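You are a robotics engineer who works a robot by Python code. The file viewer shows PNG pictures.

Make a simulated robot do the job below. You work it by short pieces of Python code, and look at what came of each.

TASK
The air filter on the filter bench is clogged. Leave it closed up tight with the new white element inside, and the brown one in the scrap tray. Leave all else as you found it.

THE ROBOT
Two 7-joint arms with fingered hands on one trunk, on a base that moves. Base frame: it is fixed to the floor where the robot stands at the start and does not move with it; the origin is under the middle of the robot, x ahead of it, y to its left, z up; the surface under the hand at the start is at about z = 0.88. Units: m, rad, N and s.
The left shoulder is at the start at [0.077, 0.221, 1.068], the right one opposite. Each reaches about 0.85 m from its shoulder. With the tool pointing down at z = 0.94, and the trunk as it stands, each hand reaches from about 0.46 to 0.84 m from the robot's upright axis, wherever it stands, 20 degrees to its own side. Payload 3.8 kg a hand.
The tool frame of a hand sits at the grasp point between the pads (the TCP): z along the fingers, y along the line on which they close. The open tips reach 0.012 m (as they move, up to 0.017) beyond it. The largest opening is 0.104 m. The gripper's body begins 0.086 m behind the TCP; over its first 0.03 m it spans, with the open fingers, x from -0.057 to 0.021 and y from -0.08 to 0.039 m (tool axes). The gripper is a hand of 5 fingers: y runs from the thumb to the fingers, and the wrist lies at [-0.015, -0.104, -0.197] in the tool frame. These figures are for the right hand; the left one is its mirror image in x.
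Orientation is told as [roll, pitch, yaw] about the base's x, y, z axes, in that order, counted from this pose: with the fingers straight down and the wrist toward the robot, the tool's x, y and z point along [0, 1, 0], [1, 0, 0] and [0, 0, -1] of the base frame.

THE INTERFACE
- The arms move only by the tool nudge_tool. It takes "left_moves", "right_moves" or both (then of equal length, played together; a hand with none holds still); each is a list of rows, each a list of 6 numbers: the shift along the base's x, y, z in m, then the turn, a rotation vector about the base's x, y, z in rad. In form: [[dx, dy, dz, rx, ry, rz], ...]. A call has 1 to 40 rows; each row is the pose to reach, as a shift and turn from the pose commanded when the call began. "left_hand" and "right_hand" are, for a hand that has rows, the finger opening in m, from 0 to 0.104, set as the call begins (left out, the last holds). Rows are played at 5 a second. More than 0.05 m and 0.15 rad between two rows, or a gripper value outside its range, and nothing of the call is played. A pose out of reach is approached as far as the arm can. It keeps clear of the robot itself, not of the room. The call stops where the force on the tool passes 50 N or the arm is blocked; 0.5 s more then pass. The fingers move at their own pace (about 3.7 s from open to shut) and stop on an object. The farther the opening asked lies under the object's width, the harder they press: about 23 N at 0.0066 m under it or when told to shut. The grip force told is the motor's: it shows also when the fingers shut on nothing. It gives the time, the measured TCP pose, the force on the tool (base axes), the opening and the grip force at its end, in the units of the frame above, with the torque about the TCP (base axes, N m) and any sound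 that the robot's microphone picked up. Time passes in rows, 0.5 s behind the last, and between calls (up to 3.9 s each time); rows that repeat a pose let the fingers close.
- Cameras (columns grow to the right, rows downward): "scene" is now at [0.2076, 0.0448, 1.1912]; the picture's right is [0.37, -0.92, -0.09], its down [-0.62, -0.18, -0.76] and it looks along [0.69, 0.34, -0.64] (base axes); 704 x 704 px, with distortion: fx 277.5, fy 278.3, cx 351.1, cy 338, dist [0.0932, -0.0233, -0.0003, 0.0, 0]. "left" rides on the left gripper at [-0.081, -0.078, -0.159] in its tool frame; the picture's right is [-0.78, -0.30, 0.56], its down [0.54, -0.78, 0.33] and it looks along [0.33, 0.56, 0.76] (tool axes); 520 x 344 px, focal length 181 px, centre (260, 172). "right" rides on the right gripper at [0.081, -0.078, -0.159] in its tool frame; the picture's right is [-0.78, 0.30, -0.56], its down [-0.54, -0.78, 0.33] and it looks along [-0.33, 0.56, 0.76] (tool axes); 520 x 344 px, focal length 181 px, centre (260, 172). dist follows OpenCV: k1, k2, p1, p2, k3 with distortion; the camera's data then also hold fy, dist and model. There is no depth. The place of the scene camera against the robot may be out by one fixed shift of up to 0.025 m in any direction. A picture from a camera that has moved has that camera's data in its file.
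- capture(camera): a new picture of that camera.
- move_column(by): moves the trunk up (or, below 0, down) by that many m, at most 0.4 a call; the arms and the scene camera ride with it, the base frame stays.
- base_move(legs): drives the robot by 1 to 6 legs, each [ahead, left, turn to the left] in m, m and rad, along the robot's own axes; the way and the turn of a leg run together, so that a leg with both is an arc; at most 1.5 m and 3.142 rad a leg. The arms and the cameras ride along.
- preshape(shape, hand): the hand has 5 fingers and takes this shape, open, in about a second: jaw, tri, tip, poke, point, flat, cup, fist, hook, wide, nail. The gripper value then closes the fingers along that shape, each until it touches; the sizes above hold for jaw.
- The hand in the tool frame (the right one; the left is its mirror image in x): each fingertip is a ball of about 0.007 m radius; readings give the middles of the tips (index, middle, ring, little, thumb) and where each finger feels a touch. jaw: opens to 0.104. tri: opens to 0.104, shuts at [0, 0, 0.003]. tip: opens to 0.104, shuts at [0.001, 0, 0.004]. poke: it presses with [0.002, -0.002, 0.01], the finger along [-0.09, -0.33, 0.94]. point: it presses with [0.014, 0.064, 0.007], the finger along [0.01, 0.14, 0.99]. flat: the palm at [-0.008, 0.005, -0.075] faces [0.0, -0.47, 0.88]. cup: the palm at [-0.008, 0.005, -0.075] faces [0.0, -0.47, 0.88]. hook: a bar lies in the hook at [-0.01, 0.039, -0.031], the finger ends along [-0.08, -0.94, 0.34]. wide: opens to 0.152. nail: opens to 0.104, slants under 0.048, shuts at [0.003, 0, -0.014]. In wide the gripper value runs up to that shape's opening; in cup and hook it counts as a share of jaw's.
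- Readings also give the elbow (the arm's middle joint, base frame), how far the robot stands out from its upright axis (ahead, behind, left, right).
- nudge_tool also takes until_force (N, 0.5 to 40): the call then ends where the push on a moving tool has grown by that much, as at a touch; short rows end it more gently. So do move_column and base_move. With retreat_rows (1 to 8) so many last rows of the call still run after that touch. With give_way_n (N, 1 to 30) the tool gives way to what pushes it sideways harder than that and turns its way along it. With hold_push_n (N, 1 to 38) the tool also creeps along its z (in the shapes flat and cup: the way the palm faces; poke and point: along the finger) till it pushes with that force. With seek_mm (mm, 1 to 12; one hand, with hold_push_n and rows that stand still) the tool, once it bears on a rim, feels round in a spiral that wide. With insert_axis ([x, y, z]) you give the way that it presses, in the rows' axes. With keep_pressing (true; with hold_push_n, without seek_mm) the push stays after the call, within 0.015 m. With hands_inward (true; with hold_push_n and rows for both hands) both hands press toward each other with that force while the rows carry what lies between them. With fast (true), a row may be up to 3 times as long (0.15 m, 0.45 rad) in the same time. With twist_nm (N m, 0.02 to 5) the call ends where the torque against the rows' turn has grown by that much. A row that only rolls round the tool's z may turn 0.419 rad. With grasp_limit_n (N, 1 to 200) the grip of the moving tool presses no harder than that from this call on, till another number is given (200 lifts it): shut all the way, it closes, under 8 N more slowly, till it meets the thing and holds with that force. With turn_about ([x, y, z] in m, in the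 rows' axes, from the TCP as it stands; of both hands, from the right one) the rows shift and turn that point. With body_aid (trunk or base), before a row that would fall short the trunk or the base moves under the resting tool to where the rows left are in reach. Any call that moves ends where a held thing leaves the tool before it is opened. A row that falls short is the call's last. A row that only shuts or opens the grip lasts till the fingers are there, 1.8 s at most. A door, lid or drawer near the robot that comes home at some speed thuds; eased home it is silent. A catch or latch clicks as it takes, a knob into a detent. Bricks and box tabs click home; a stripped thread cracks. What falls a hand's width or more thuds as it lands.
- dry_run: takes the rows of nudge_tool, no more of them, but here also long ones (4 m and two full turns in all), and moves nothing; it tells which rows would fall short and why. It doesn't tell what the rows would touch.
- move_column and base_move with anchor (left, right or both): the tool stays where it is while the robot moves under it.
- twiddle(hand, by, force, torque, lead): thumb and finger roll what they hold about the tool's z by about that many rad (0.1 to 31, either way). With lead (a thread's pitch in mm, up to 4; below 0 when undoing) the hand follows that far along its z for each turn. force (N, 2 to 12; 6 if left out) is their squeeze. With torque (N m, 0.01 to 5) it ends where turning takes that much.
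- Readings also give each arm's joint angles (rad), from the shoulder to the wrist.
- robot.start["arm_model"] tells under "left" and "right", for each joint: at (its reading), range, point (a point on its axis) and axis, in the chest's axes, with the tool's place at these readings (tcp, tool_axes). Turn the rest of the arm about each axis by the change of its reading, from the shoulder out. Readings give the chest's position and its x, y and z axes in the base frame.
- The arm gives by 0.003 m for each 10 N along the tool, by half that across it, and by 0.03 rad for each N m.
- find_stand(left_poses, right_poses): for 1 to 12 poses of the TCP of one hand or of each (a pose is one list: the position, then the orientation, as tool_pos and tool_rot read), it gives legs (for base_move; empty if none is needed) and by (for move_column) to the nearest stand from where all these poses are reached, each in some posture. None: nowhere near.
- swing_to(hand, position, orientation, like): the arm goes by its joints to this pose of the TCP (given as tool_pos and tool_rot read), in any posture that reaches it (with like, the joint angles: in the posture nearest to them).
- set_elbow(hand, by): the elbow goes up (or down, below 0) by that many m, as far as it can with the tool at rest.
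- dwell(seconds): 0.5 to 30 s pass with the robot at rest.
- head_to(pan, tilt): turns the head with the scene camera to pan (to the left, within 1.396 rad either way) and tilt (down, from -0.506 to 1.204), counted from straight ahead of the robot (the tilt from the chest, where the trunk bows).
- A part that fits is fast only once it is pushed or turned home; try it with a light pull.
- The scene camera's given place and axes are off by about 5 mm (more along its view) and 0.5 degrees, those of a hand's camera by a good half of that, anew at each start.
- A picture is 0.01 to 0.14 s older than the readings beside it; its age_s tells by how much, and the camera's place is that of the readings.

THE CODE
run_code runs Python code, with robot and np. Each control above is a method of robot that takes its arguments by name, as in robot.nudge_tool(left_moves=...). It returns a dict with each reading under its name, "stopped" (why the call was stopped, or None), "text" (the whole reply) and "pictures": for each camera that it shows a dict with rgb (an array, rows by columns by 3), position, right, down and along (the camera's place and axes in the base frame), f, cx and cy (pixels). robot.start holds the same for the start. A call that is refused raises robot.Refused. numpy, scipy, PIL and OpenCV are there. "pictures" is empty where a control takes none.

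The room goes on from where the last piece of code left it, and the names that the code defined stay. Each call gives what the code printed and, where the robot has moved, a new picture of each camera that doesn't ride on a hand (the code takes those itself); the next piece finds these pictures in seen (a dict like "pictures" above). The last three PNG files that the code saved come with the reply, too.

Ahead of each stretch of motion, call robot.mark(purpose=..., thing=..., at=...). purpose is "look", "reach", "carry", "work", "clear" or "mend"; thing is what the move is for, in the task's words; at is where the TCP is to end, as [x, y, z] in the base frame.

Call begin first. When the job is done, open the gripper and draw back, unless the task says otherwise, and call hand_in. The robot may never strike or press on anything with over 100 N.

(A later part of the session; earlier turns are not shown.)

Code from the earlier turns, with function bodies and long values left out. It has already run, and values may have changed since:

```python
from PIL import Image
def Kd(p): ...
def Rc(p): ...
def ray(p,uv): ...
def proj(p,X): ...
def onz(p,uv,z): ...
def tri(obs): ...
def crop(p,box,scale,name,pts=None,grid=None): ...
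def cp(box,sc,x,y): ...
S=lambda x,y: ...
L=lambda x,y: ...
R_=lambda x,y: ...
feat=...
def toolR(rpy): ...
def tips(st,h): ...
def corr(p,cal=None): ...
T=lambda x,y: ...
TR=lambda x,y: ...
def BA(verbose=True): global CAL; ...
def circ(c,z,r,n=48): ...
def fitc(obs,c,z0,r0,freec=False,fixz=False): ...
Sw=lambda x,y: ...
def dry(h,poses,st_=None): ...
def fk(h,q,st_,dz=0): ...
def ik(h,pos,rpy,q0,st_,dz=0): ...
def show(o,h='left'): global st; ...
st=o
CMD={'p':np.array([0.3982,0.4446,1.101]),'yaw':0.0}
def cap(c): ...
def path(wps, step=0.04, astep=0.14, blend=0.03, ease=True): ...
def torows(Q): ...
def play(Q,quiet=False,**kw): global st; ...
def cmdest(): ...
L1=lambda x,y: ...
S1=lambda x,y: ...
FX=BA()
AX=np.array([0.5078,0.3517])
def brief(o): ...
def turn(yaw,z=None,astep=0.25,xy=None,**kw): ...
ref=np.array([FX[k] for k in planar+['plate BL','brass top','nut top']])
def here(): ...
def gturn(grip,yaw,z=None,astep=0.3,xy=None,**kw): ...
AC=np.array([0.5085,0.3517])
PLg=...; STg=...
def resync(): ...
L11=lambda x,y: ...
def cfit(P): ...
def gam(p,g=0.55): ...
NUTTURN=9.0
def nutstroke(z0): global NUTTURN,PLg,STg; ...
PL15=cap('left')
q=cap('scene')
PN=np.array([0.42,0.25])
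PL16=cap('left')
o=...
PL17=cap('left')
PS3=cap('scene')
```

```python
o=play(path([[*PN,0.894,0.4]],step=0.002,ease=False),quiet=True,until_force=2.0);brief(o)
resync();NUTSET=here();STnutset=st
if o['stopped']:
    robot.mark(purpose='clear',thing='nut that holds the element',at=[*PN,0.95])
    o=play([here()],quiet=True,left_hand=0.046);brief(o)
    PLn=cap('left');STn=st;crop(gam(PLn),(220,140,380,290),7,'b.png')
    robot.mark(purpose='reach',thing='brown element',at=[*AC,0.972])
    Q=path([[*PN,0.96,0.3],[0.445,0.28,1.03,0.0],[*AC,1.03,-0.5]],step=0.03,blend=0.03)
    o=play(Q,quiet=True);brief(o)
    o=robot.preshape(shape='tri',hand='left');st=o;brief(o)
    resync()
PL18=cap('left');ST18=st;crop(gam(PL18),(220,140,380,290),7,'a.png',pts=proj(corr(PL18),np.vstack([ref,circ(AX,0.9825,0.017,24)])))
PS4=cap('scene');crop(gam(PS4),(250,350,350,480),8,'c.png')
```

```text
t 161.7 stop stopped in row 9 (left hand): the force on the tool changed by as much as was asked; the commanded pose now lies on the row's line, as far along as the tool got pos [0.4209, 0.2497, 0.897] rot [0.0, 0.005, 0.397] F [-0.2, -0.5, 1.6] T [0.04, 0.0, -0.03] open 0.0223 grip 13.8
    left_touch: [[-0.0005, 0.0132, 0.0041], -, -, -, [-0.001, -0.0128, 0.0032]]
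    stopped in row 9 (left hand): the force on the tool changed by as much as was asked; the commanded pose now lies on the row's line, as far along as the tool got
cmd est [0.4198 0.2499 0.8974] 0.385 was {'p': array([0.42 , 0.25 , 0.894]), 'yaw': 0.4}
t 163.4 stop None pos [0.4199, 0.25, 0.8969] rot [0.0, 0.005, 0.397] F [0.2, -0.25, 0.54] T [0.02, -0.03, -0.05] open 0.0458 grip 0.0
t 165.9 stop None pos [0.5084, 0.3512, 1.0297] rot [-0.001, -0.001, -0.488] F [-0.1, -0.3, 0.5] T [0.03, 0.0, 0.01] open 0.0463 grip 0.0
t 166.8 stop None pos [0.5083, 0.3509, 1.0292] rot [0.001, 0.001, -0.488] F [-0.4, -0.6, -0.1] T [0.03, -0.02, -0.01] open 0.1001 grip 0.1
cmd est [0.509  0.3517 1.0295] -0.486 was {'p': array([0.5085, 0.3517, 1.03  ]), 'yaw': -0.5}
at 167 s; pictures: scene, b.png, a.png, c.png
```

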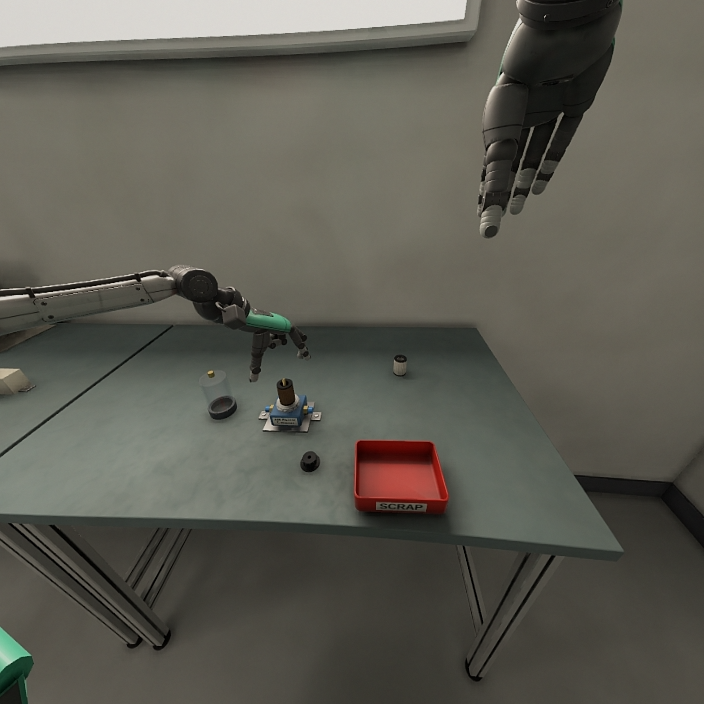

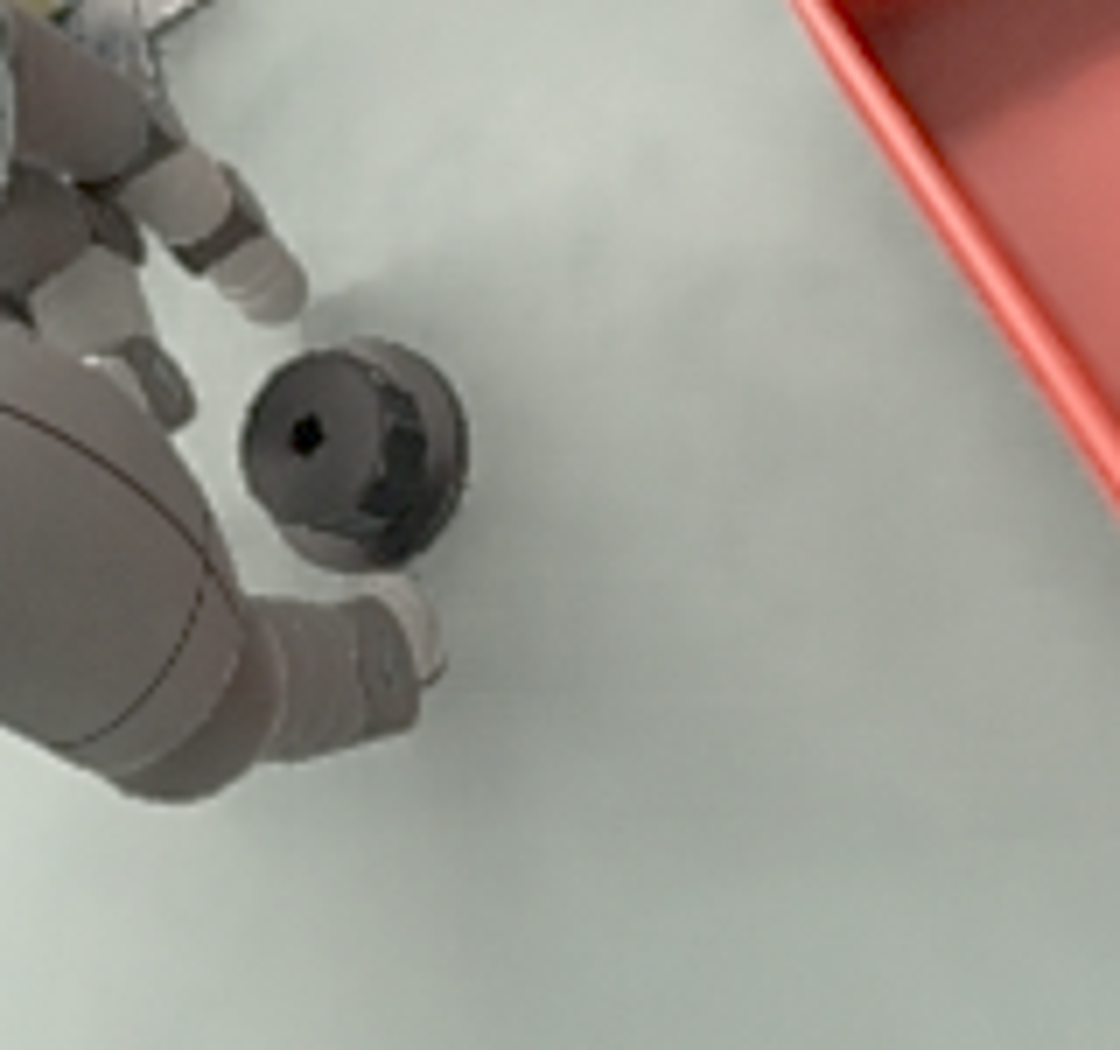

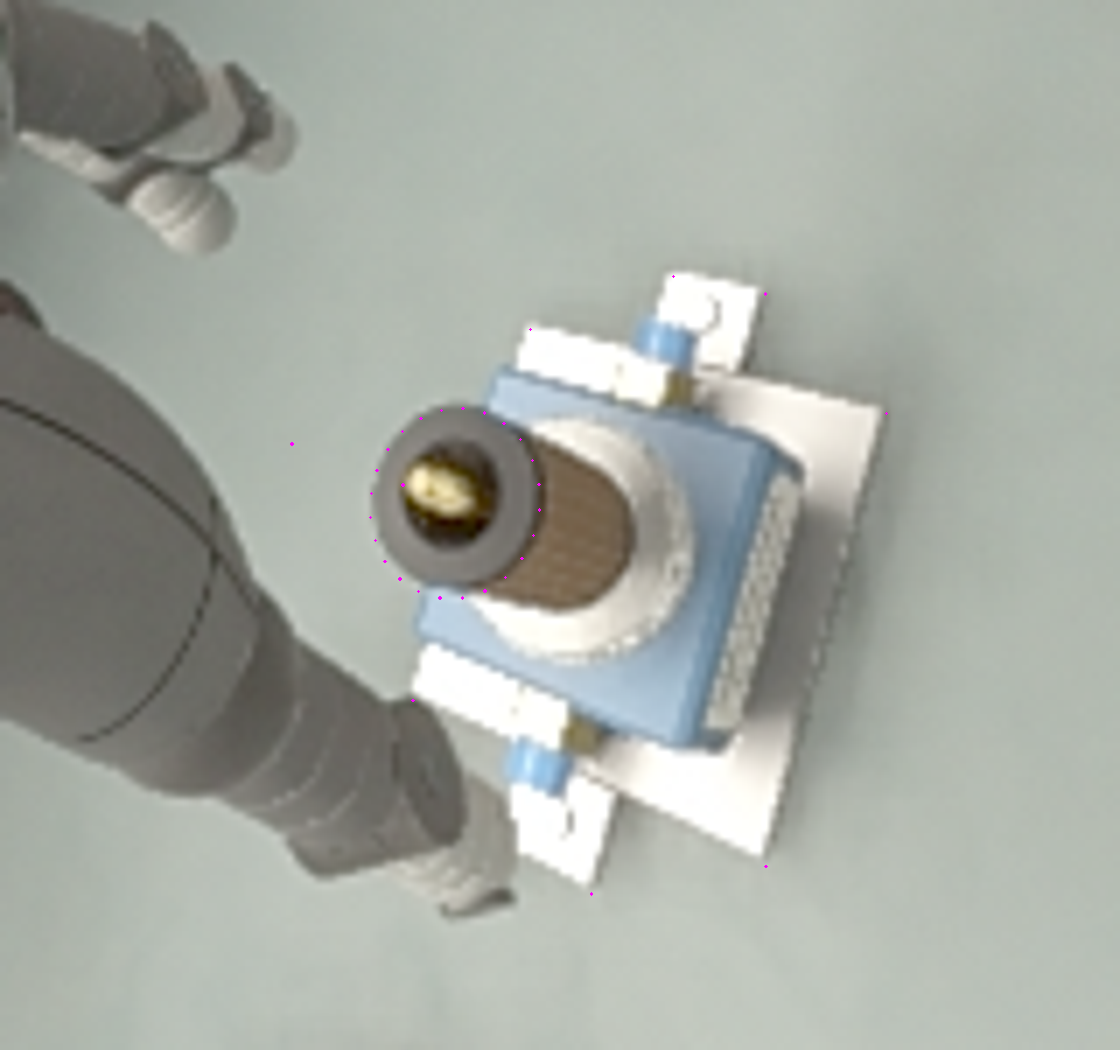

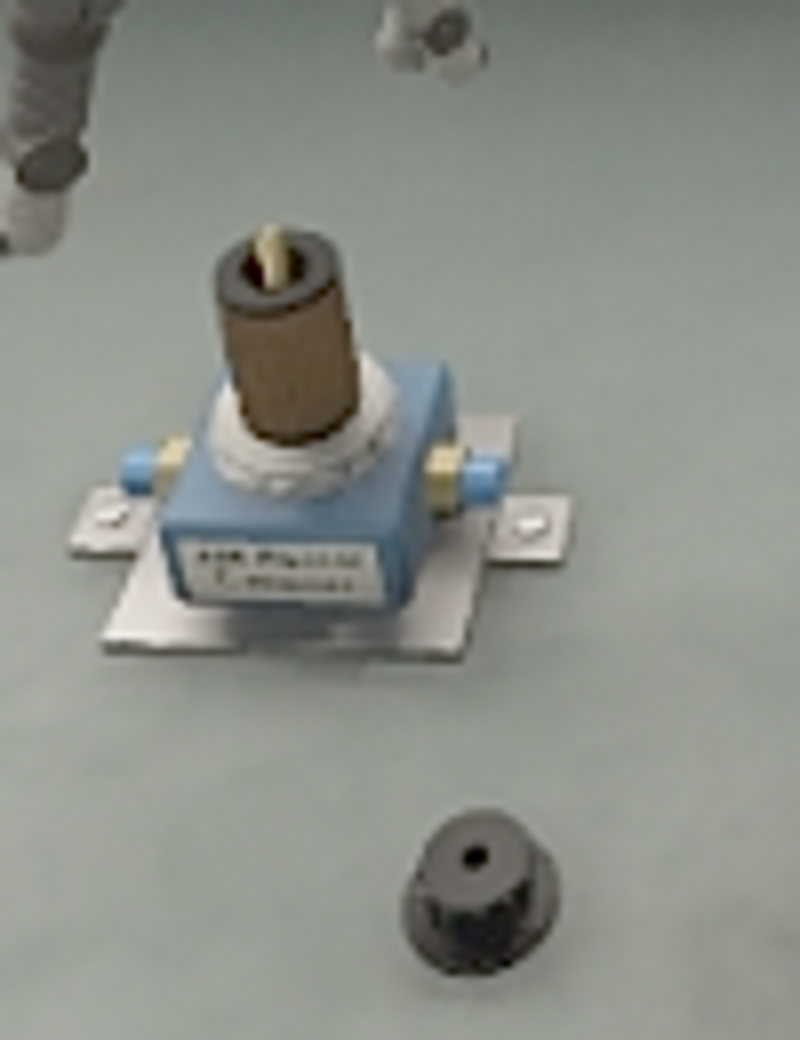

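```python
CMD['yaw']=-0.487
AE=np.array([0.5086,0.352])
o=play(path([[*AE,0.974,-0.5]],step=0.007),quiet=True,left_hand=0.05);brief(o)
PL19=cap('left');ST19=st
o=play([here()],quiet=True,left_hand=0.0,grasp_limit_n=10);brief(o)
PL20=cap('left');ST20=st;crop(gam(PL20),(220,140,380,290),7,'b.png')
robot.mark(purpose='carry',thing='brown element',at=[0.445,0.095,0.926])
o=play(path([[*AE,0.988,-0.5]],step=0.005),quiet=True,until_force=6);brief(o)
PL21=cap('left');ST21=st;crop(gam(PL21),(220,140,380,290),7,'a.png')
PT=np.array([0.445,0.092])
Q=path([[*AE,1.07,-0.5],[0.47,0.22,1.04,-0.5],[*PT,0.995,-0.5],[*PT,0.94,-0.5]],step=0.025,blend=0.022)
d=robot.dry_run(left_moves=torows(Q))['text'];print(len(Q),d);print(np.round(Q,3))
```

```text
t 169.1 stop None pos [0.5088, 0.3511, 0.9765] rot [0.0, 0.002, -0.498] F [0.7, -0.3, -0.2] T [-0.04, -0.01, -0.02] open 0.0496 grip 0.0
t 170.8 stop None pos [0.5092, 0.3511, 0.9763] rot [0.0, 0.002, -0.498] F [0.31, -0.1, 0.01] T [0.03, 0.03, 0.05] open 0.0265 grip 7.9
    left_touch: [[-0.0062, 0.014, 0.003], [0.0059, 0.0151, 0.0035], -, -, [-0.0001, -0.0157, 0.0033]]
t 172.0 stop None pos [0.5097, 0.3519, 0.9885] rot [0.0, 0.002, -0.498] F [0.4, 0.2, 0.2] T [0.01, 0.01, 0.0] open 0.025 grip 10.3
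    left_touch: [[-0.0068, 0.0146, 0.0043], [0.0071, 0.0141, 0.0037], -, -, [0.0002, -0.0164, 0.0033]]
17 every row is in reach
left fingertips at the last pose, as now bent (base frame): [[0.456, 0.076, 0.936], [0.466, 0.091, 0.936], [0.452, 0.116, 1.006], [0.458, 0.127, 1.01], [0.426, 0.103, 0.937]]
[[ 0.509  0.352  1.    -0.5  ]
 [ 0.509  0.352  1.025 -0.5  ]
 [ 0.509  0.352  1.05  -0.5  ]
 [ 0.504  0.337  1.066 -0.5  ]
 [ 0.497  0.314  1.061 -0.5  ]
 [ 0.491  0.29   1.056 -0.5  ]
 [ 0.484  0.267  1.051 -0.5  ]
 [ 0.477  0.243  1.045 -0.5  ]
 [ 0.47   0.22   1.039 -0.5  ]
 [ 0.465  0.197  1.032 -0.5  ]
 [ 0.461  0.173  1.024 -0.5  ]
 [ 0.456  0.15   1.015 -0.5  ]
 [ 0.452  0.127  1.007 -0.5  ]
 [ 0.447  0.104  0.998 -0.5  ]
 [ 0.445  0.092  0.977 -0.5  ]
 [ 0.445  0.092  0.952 -0.5  ]
 [ 0.445  0.092  0.94  -0.5  ]]
at 172 s; pictures: scene, b.png, a.png
```

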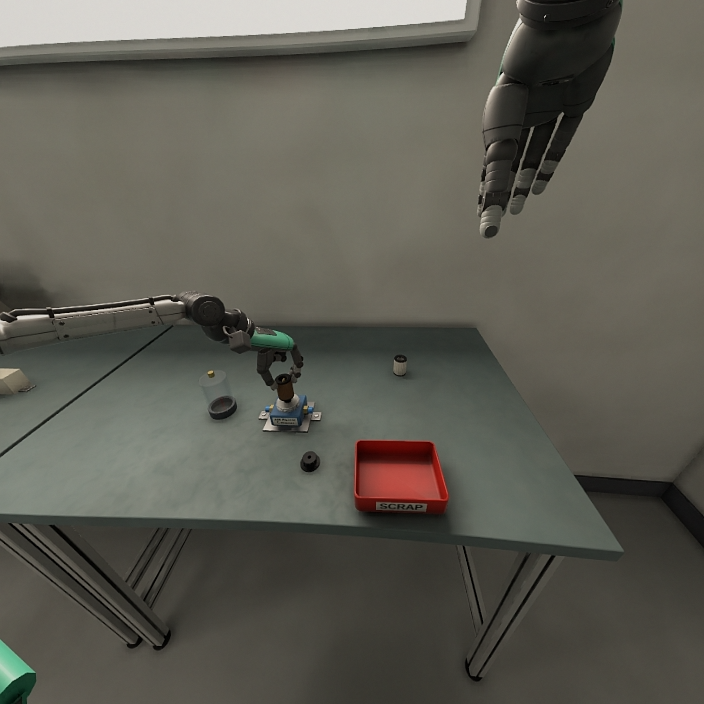

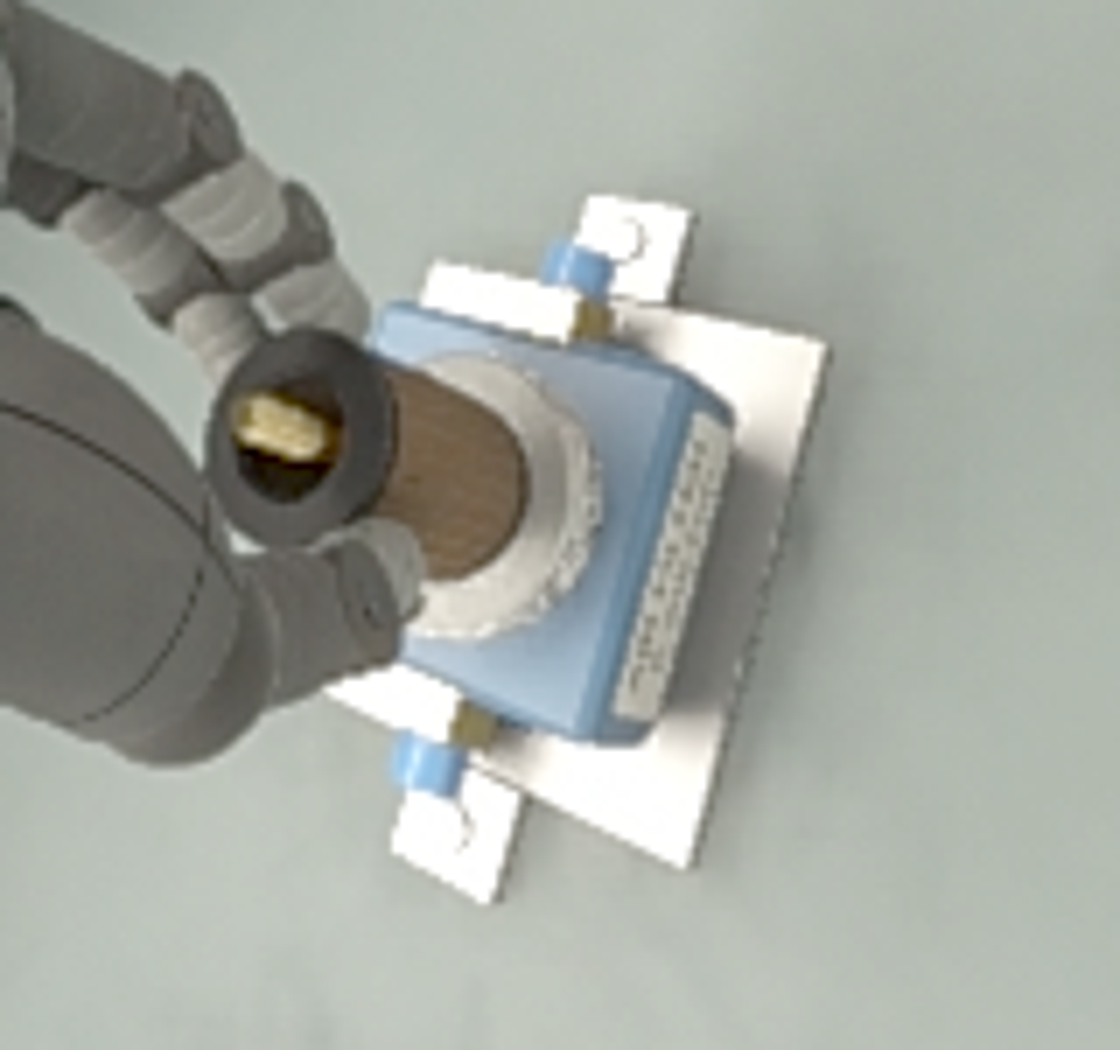

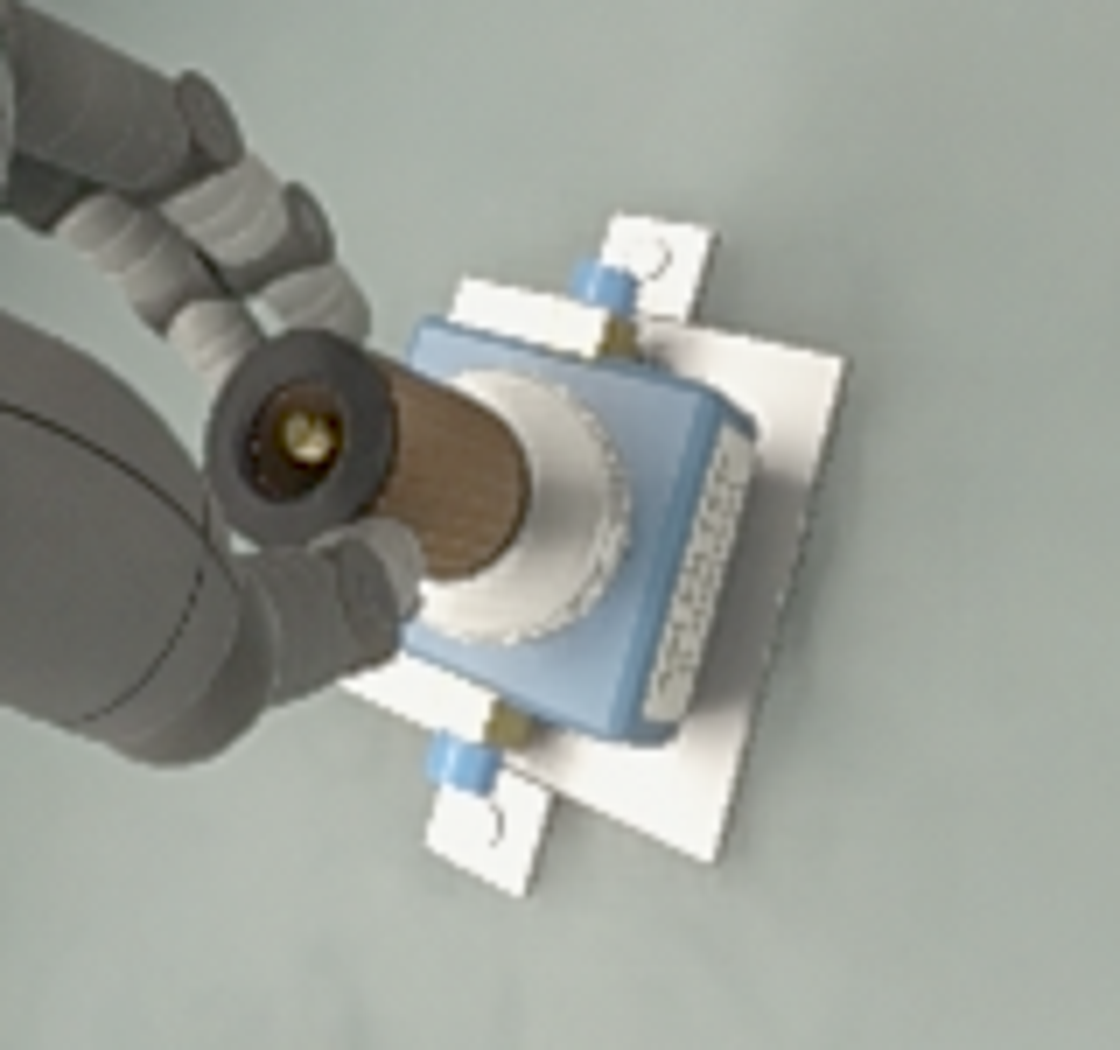

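```python
o=play(Q,quiet=True);brief(o)
PL22=cap('left');ST22=st
if o['stopped'] is None:
    o=play(path([[*PT,0.918,-0.5]],step=0.0025,ease=False),quiet=True,until_force=2.0);brief(o)
    resync()
PL23=cap('left');crop(gam(PL23,0.7),(0,0,520,344),2.5,'a.png',pts=proj(corr(PL23),[FX['white top']]))
PS5=cap('scene');crop(gam(PS5),(250,350,330,440),10,'c.png')
W=FX['white top']
print(st['left_joint angles'])
for yaw in (-0.6,-0.4,-0.25,-0.1):
    print(yaw,dry('left',[[*PT,1.0,-0.5],[*W[:2],0.965,yaw],[*W[:2],0.925,yaw]])['text'].split('\n')[0])
```

```text
t 176.1 stop None pos [0.4441, 0.0939, 0.9407] rot [0.001, 0.0, -0.505] F [0.4, 0.0, -0.1] T [-0.01, -0.03, -0.02] open 0.0253 grip 10.2
    left_touch: [[-0.0059, 0.014, 0.0046], [0.007, 0.015, 0.0036], -, -, [-0.0005, -0.0163, 0.0034]]
t 178.1 stop stopped in row 7 (left hand): the force on the tool changed by as much as was asked; the commanded pose now lies on the row's line, as far along as the tool got pos [0.4451, 0.0914, 0.9289] rot [0.001, 0.0, -0.505] F [0.7, 0.5, 1.3] T [0.04, 0.01, 0.01] open 0.0255 grip 10.4
    left_touch: [[-0.0064, 0.0136, 0.0037], [0.0072, 0.0141, 0.0034], -, -, [-0.0004, -0.0167, 0.0031]]
    stopped in row 7 (left hand): the force on the tool changed by as much as was asked; the commanded pose now lies on the row's line, as far along as the tool got
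cmd est [0.4449 0.0922 0.9283] -0.493 was {'p': array([0.445, 0.092, 0.918]), 'yaw': -0.5}
[1.749, 0.895, -2.049, 2.112, 0.836, -0.782, 1.059]
-0.6 left hand would fall short: row 2, 3 (row 2: the arm is stretched; short by 0.027 m and 0.0 rad; the last pose is in reach with the trunk moved by -0.1 m; with body_aid the robot looks for a place from which the rows are in reach)
-0.4 left hand would fall short: row 2, 3 (row 2: the arm is stretched; short by 0.015 m and 0.0 rad; the last pose is in reach with the trunk moved by -0.05 m; with body_aid the robot looks for a place from which the rows are in reach)
-0.25 left hand would fall short: row 2, 3 (row 2: the arm is stretched; short by 0.009 m and 0.0 rad; the last pose is in reach with the trunk moved by -0.05 m; with body_aid the robot looks for a place from which the rows are in reach)
-0.1 left hand would fall short: row 2, 3 (row 2: the arm is stretched; short by 0.004 m and 0.0 rad; the last pose is in reach with the trunk moved by -0.15 m; with body_aid the robot looks for a place from which the rows are in reach)
at 178 s; pictures: scene, a.png, c.png
```

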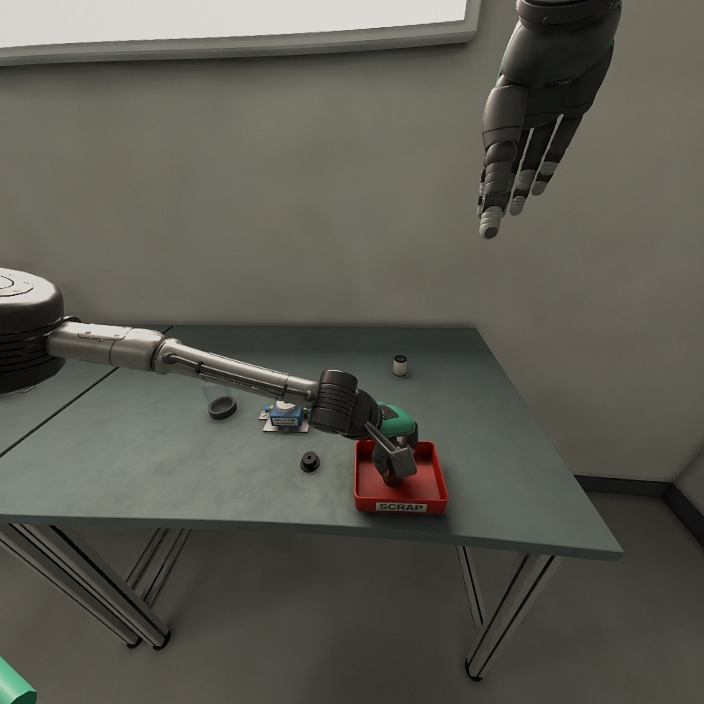

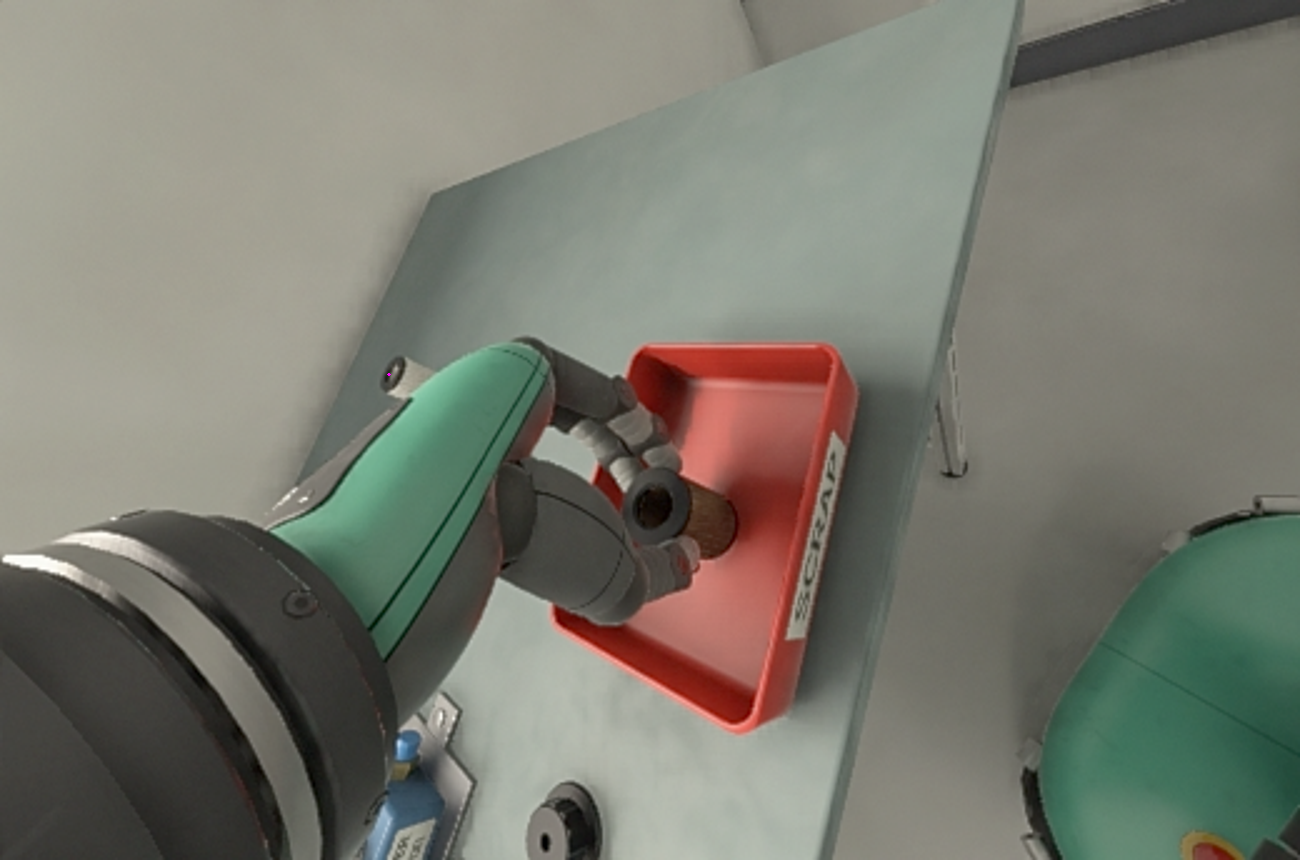

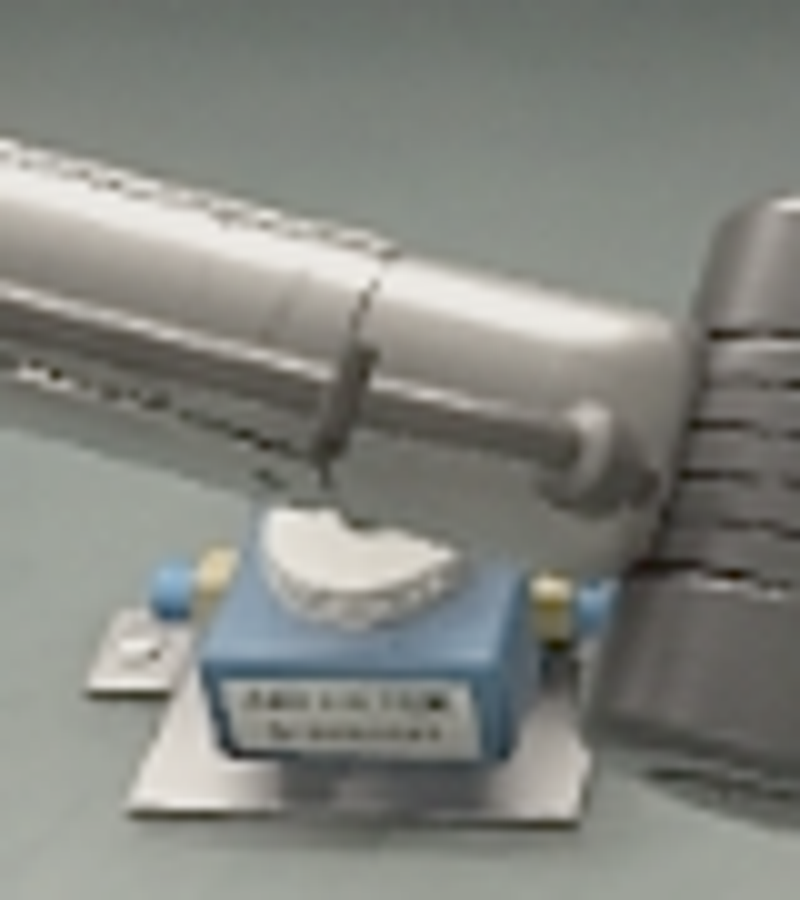

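```python
robot.mark(purpose='clear',thing='brown element',at=[*PT,0.98])
o=play([here()],quiet=True,left_hand=0.054);brief(o)
robot.mark(purpose='reach',thing='white element',at=[*W[:2],0.924])
Q=path([[*PT,0.99,-0.5],[0.715,0.147,0.975,-0.1]],step=0.035,blend=0.025)
d=robot.dry_run(left_moves=torows(Q))['text'];print(len(Q),d)
if d.startswith('every'):
    o=play(Q,quiet=True);brief(o)
    PS6=cap('scene');crop(gam(PS6),(250,350,330,440),10,'c.png')
    PL24=cap('left');ST24=st
    o=robot.move_column(by=-0.07,anchor='left');show(o);print(o['chest position'],o['right_tool_pos'])
    resync()
    PL25=cap('left');ST25=st;crop(gam(PL25,0.7),(220,140,380,290),7,'a.png',pts=proj(corr(PL25),circ(W,0.933,0.017,24)))
    print(dry('left',[[*W[:2],0.965,-0.1],[*W[:2],0.923,-0.1],[W[0]+0.015,W[1],0.923,-0.1]])['text'].split('\n')[0])
```

```text
t 179.7 stop None pos [0.4448, 0.0916, 0.9285] rot [0.001, 0.0, -0.505] F [0.15, -0.28, 0.44] T [0.03, 0.04, 0.02] open 0.0528 grip 0.1
11 every row is in reach
left fingertips at the last pose, as now bent (base frame): [[0.748, 0.135, 0.971], [0.75, 0.151, 0.971], [0.711, 0.173, 1.031], [0.711, 0.185, 1.037], [0.68, 0.152, 0.972]]
t 182.4 stop None pos [0.7151, 0.1479, 0.9753] rot [0.001, 0.003, -0.106] F [0.7, 0.5, 0.2] T [0.0, 0.0, 0.02] open 0.0529 grip 0.1
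t 184.2 stopped: None
   left_tool_pos: [0.7155, 0.1474, 0.9764]
   left_tool_rot: [0.001, 0.001, -0.106]
   left_force: [0.0, -0.8, 0.0]
   left_ft_torque: [0.01, 0.02, 0.02]
   left_opening: 0.0529
   left_grasp_force: 0.1
   left_shape: tri
   left_fingertips: [[-0.0086, 0.0339, 0.0038], [0.0072, 0.0344, 0.0037], [0.0252, -0.007, -0.056], [0.0369, -0.008, -0.0619], [0.0006, -0.0351, 0.003]]
   left_joint angles: [1.859, 0.44, -1.854, 1.025, 1.47, -0.902, 0.579]
   left_elbow: [0.3185, 0.3204, 1.2025]
[0.006, -0.0004, 1.1679] [0.4848, 0.0191, 1.2522]
cmd est [0.7147 0.1473 0.9751] -0.103 was {'p': array([0.715, 0.147, 0.975]), 'yaw': -0.1}
every row is in reach
at 184 s; pictures: scene, c.png, a.png
```

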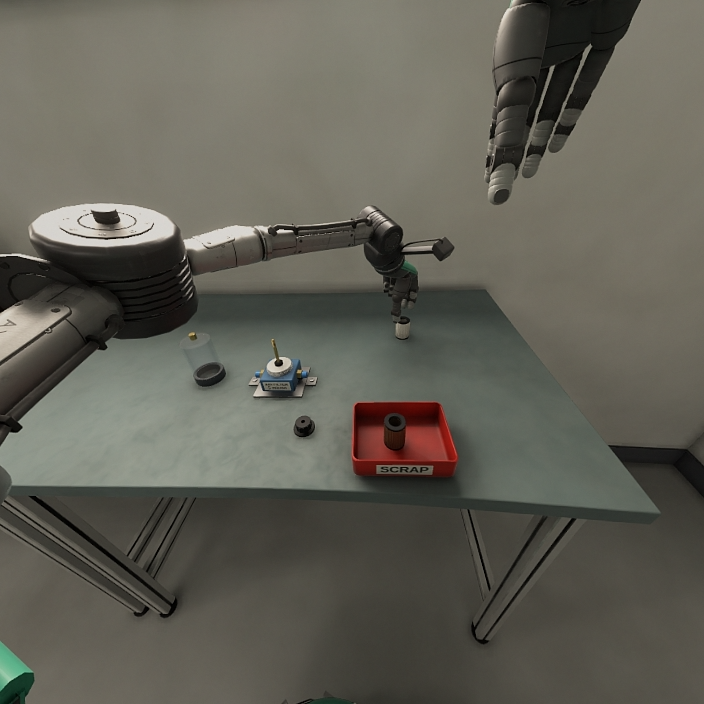

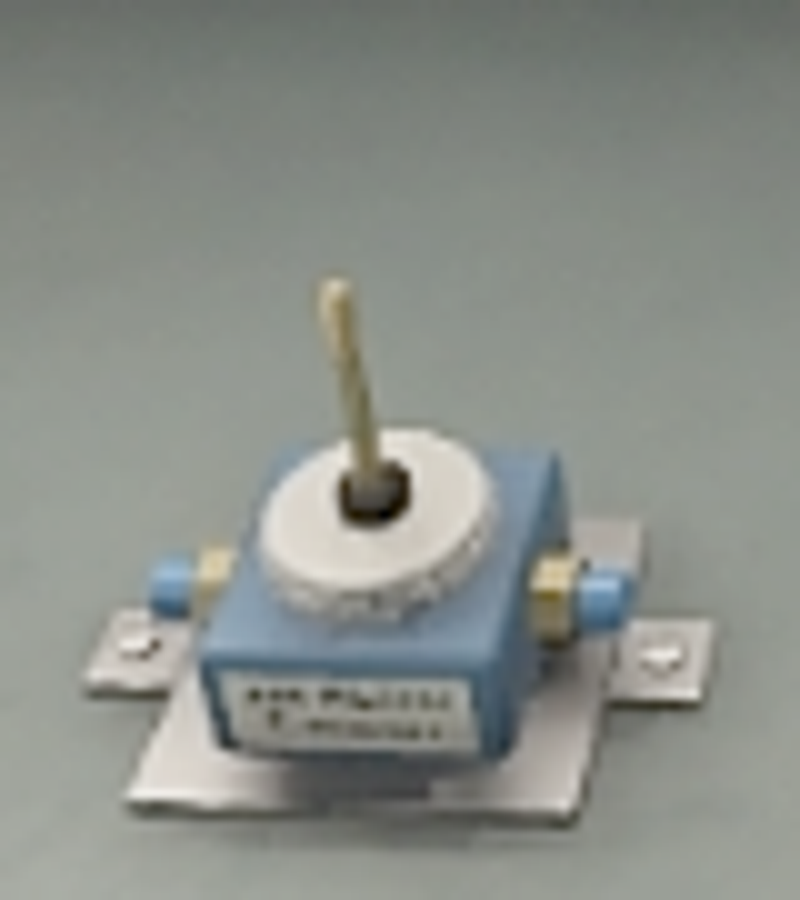

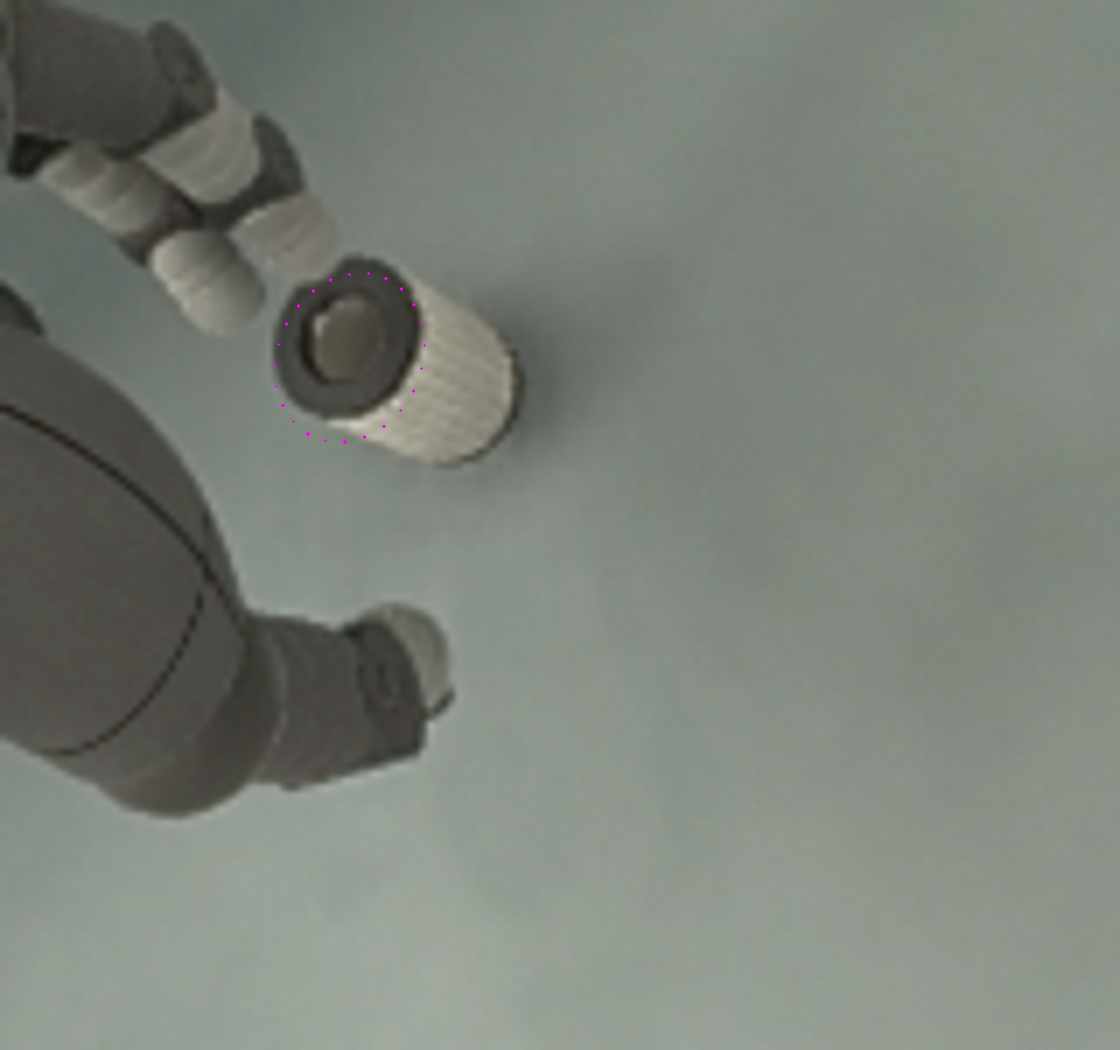

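```python
Z=lambda x,y:cp((220,140),7,x,y)
wt=fitc([(PL25,[Z(*q) for q in [(274,350),(297,288),(365,256),(408,282),(422,328),(400,384),(335,419),(290,395)]])],W,0.9325,0.0165,freec=True,fixz=True);print(wt)
wb=fitc([(PL25,[Z(*q) for q in [(510,343),(523,385),(503,436),(447,467)]])],W,0.8825,0.0165,freec=True,fixz=True);print(wb)
bt=fitc([(PL18,[Z(*q) for q in [(371,505),(398,432),(463,404),(522,432),(538,490),(510,562),(447,590),(392,565)]])],AX,0.9835,0.0165,freec=True,fixz=True);print('brown at filter',bt)
print(tri([(corr(p),uv) for p,uv in feat['white top']]+[(corr(PL25),Z(348,337))]))
PS7=seen['scene'];PS7['cam']='scene'
crop(gam(PS7),(240,325,325,405),12,'c.png')
```

```text
(array([0.9325, 0.0168, 0.7541, 0.1512]), array([ 0.2,  0. , -0.1, -0.1,  0.2, -0. , -0. , -0.1]))
(array([0.8825, 0.0177, 0.7561, 0.1526]), array([-0.1,  0.1, -0.1,  0. ]))
brown at filter (array([0.9835, 0.0168, 0.5081, 0.3506]), array([-0. , -0.1, -0.2,  0.4, -0.1, -0.2, -0. ,  0.2]))
(array([0.75241798, 0.15227774, 0.9321135 ]), [array([0.4, 0.1]), array([-0.4,  0.3]), array([0.6, 0. ]), array([-0.3,  1.2])])
at 184 s; pictures: c.png
```

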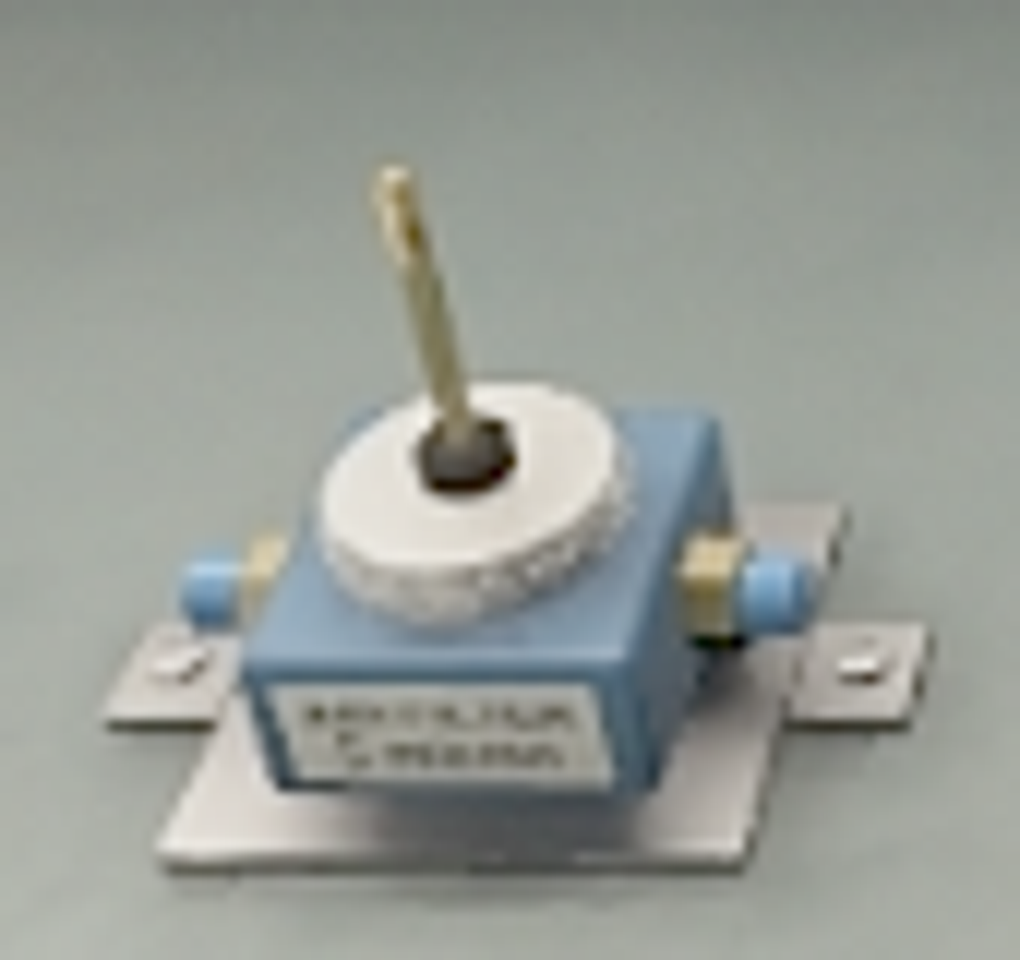

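```python
PW=np.array([0.754,0.152])
Q=path([[*PW,0.965,-0.1],[*PW,0.9235,-0.1]],step=0.012,blend=0.015)
o=play(Q,quiet=True);brief(o)
PL26=cap('left');ST26=st
a=crop(gam(PL26,0.7),(235,165,320,250),7,'a.png');b=crop(gam(PL20,0.7),(235,165,320,250),7,'b.png')
def side(ims,name):
    Wd=sum(i.width for i in ims);im=Image.new('RGB',(Wd,max(i.height for i in ims)));x=0
    for i in ims: im.paste(i,(x,0));x+=i.width
    im.save(name)
import os;os.remove('b.png')
side([a,b],'a.png')
```

```text
t 186.2 stop None pos [0.7545, 0.1514, 0.9236] rot [0.001, 0.001, -0.107] F [-0.1, -0.3, 0.2] T [0.0, 0.0, -0.02] open 0.0529 grip 0.1
at 186 s; pictures: scene, a.png
```

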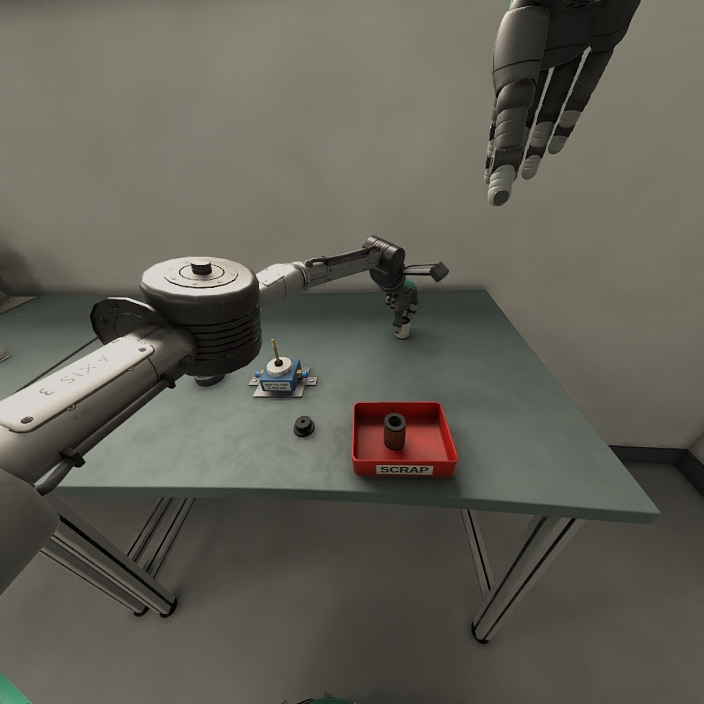

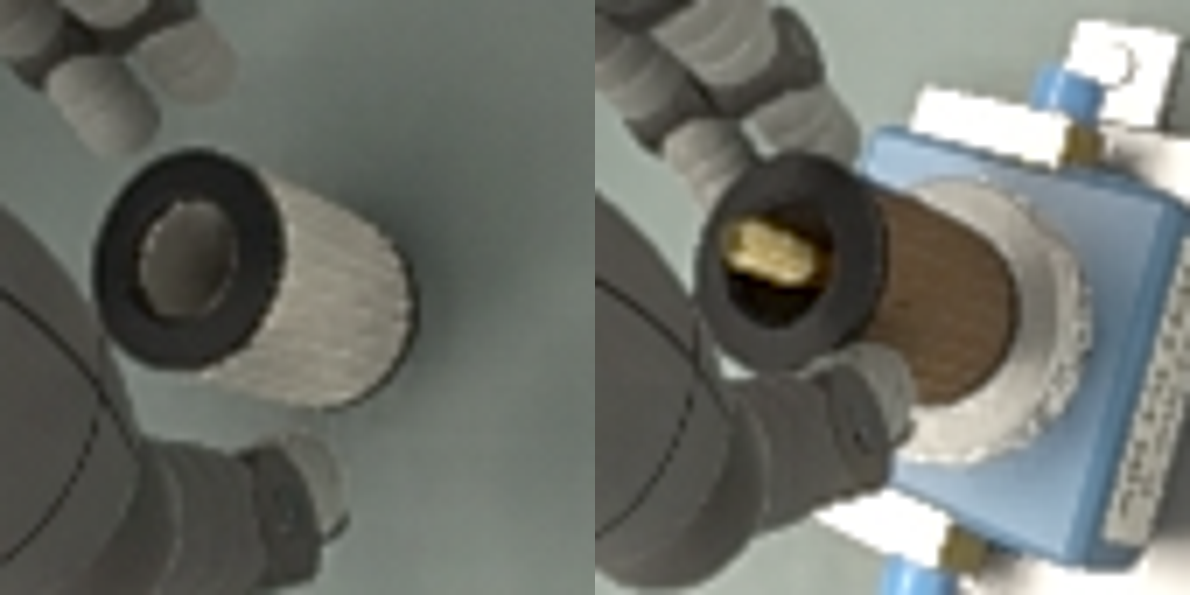

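```python
o=play([here(),here()],quiet=True,left_hand=0.0,grasp_limit_n=10);brief(o)
robot.mark(purpose='carry',thing='white element',at=[*AE,0.974])
Q=path([[PW[0]-0.005,PW[1]+0.003,0.98,-0.1],[0.57,0.30,1.07,-0.4],[*AE,1.07,-0.5],[*AE,1.046,-0.5]],step=0.025,blend=0.025)
d=robot.dry_run(left_moves=torows(Q))['text'];print(len(Q),d)
if d.startswith('every') and o['left_grasp_force']>5 and 0.02<o['left_opening']<0.034:
    o=play(Q,quiet=True);brief(o)
PL27=cap('left');ST27=st
a=crop(gam(PL27,0.7),(235,165,365,280),8,'a.png',pts=proj(corr(PL27),ref[:7]))
PS8=cap('scene');crop(gam(PS8),(235,300,325,405),10,'c.png')
```

```text
t 188.3 stop None pos [0.7545, 0.1515, 0.9237] rot [0.001, 0.001, -0.107] F [-0.11, 0.07, 0.18] T [-0.02, 0.01, 0.02] open 0.025 grip 7.9
    left_touch: [[-0.0063, 0.0137, 0.0035], [0.0064, 0.015, 0.0037], -, -, [0.001, -0.0163, 0.003]]
17 every row is in reach
left fingertips at the last pose, as now bent (base frame): [[0.52, 0.336, 1.042], [0.53, 0.351, 1.042], [0.514, 0.376, 1.107], [0.519, 0.387, 1.113], [0.489, 0.362, 1.043]]
t 192.2 stop None pos [0.5095, 0.3514, 1.0472] rot [-0.002, 0.0, -0.501] F [0.2, -0.3, 0.4] T [0.03, 0.0, -0.03] open 0.0258 grip 9.8
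    left_touch: [[-0.0067, 0.0124, 0.0037], [0.0068, 0.0154, 0.0042], -, -, [0.0008, -0.0155, 0.003]]
at 192 s; pictures: scene, a.png, c.png
```

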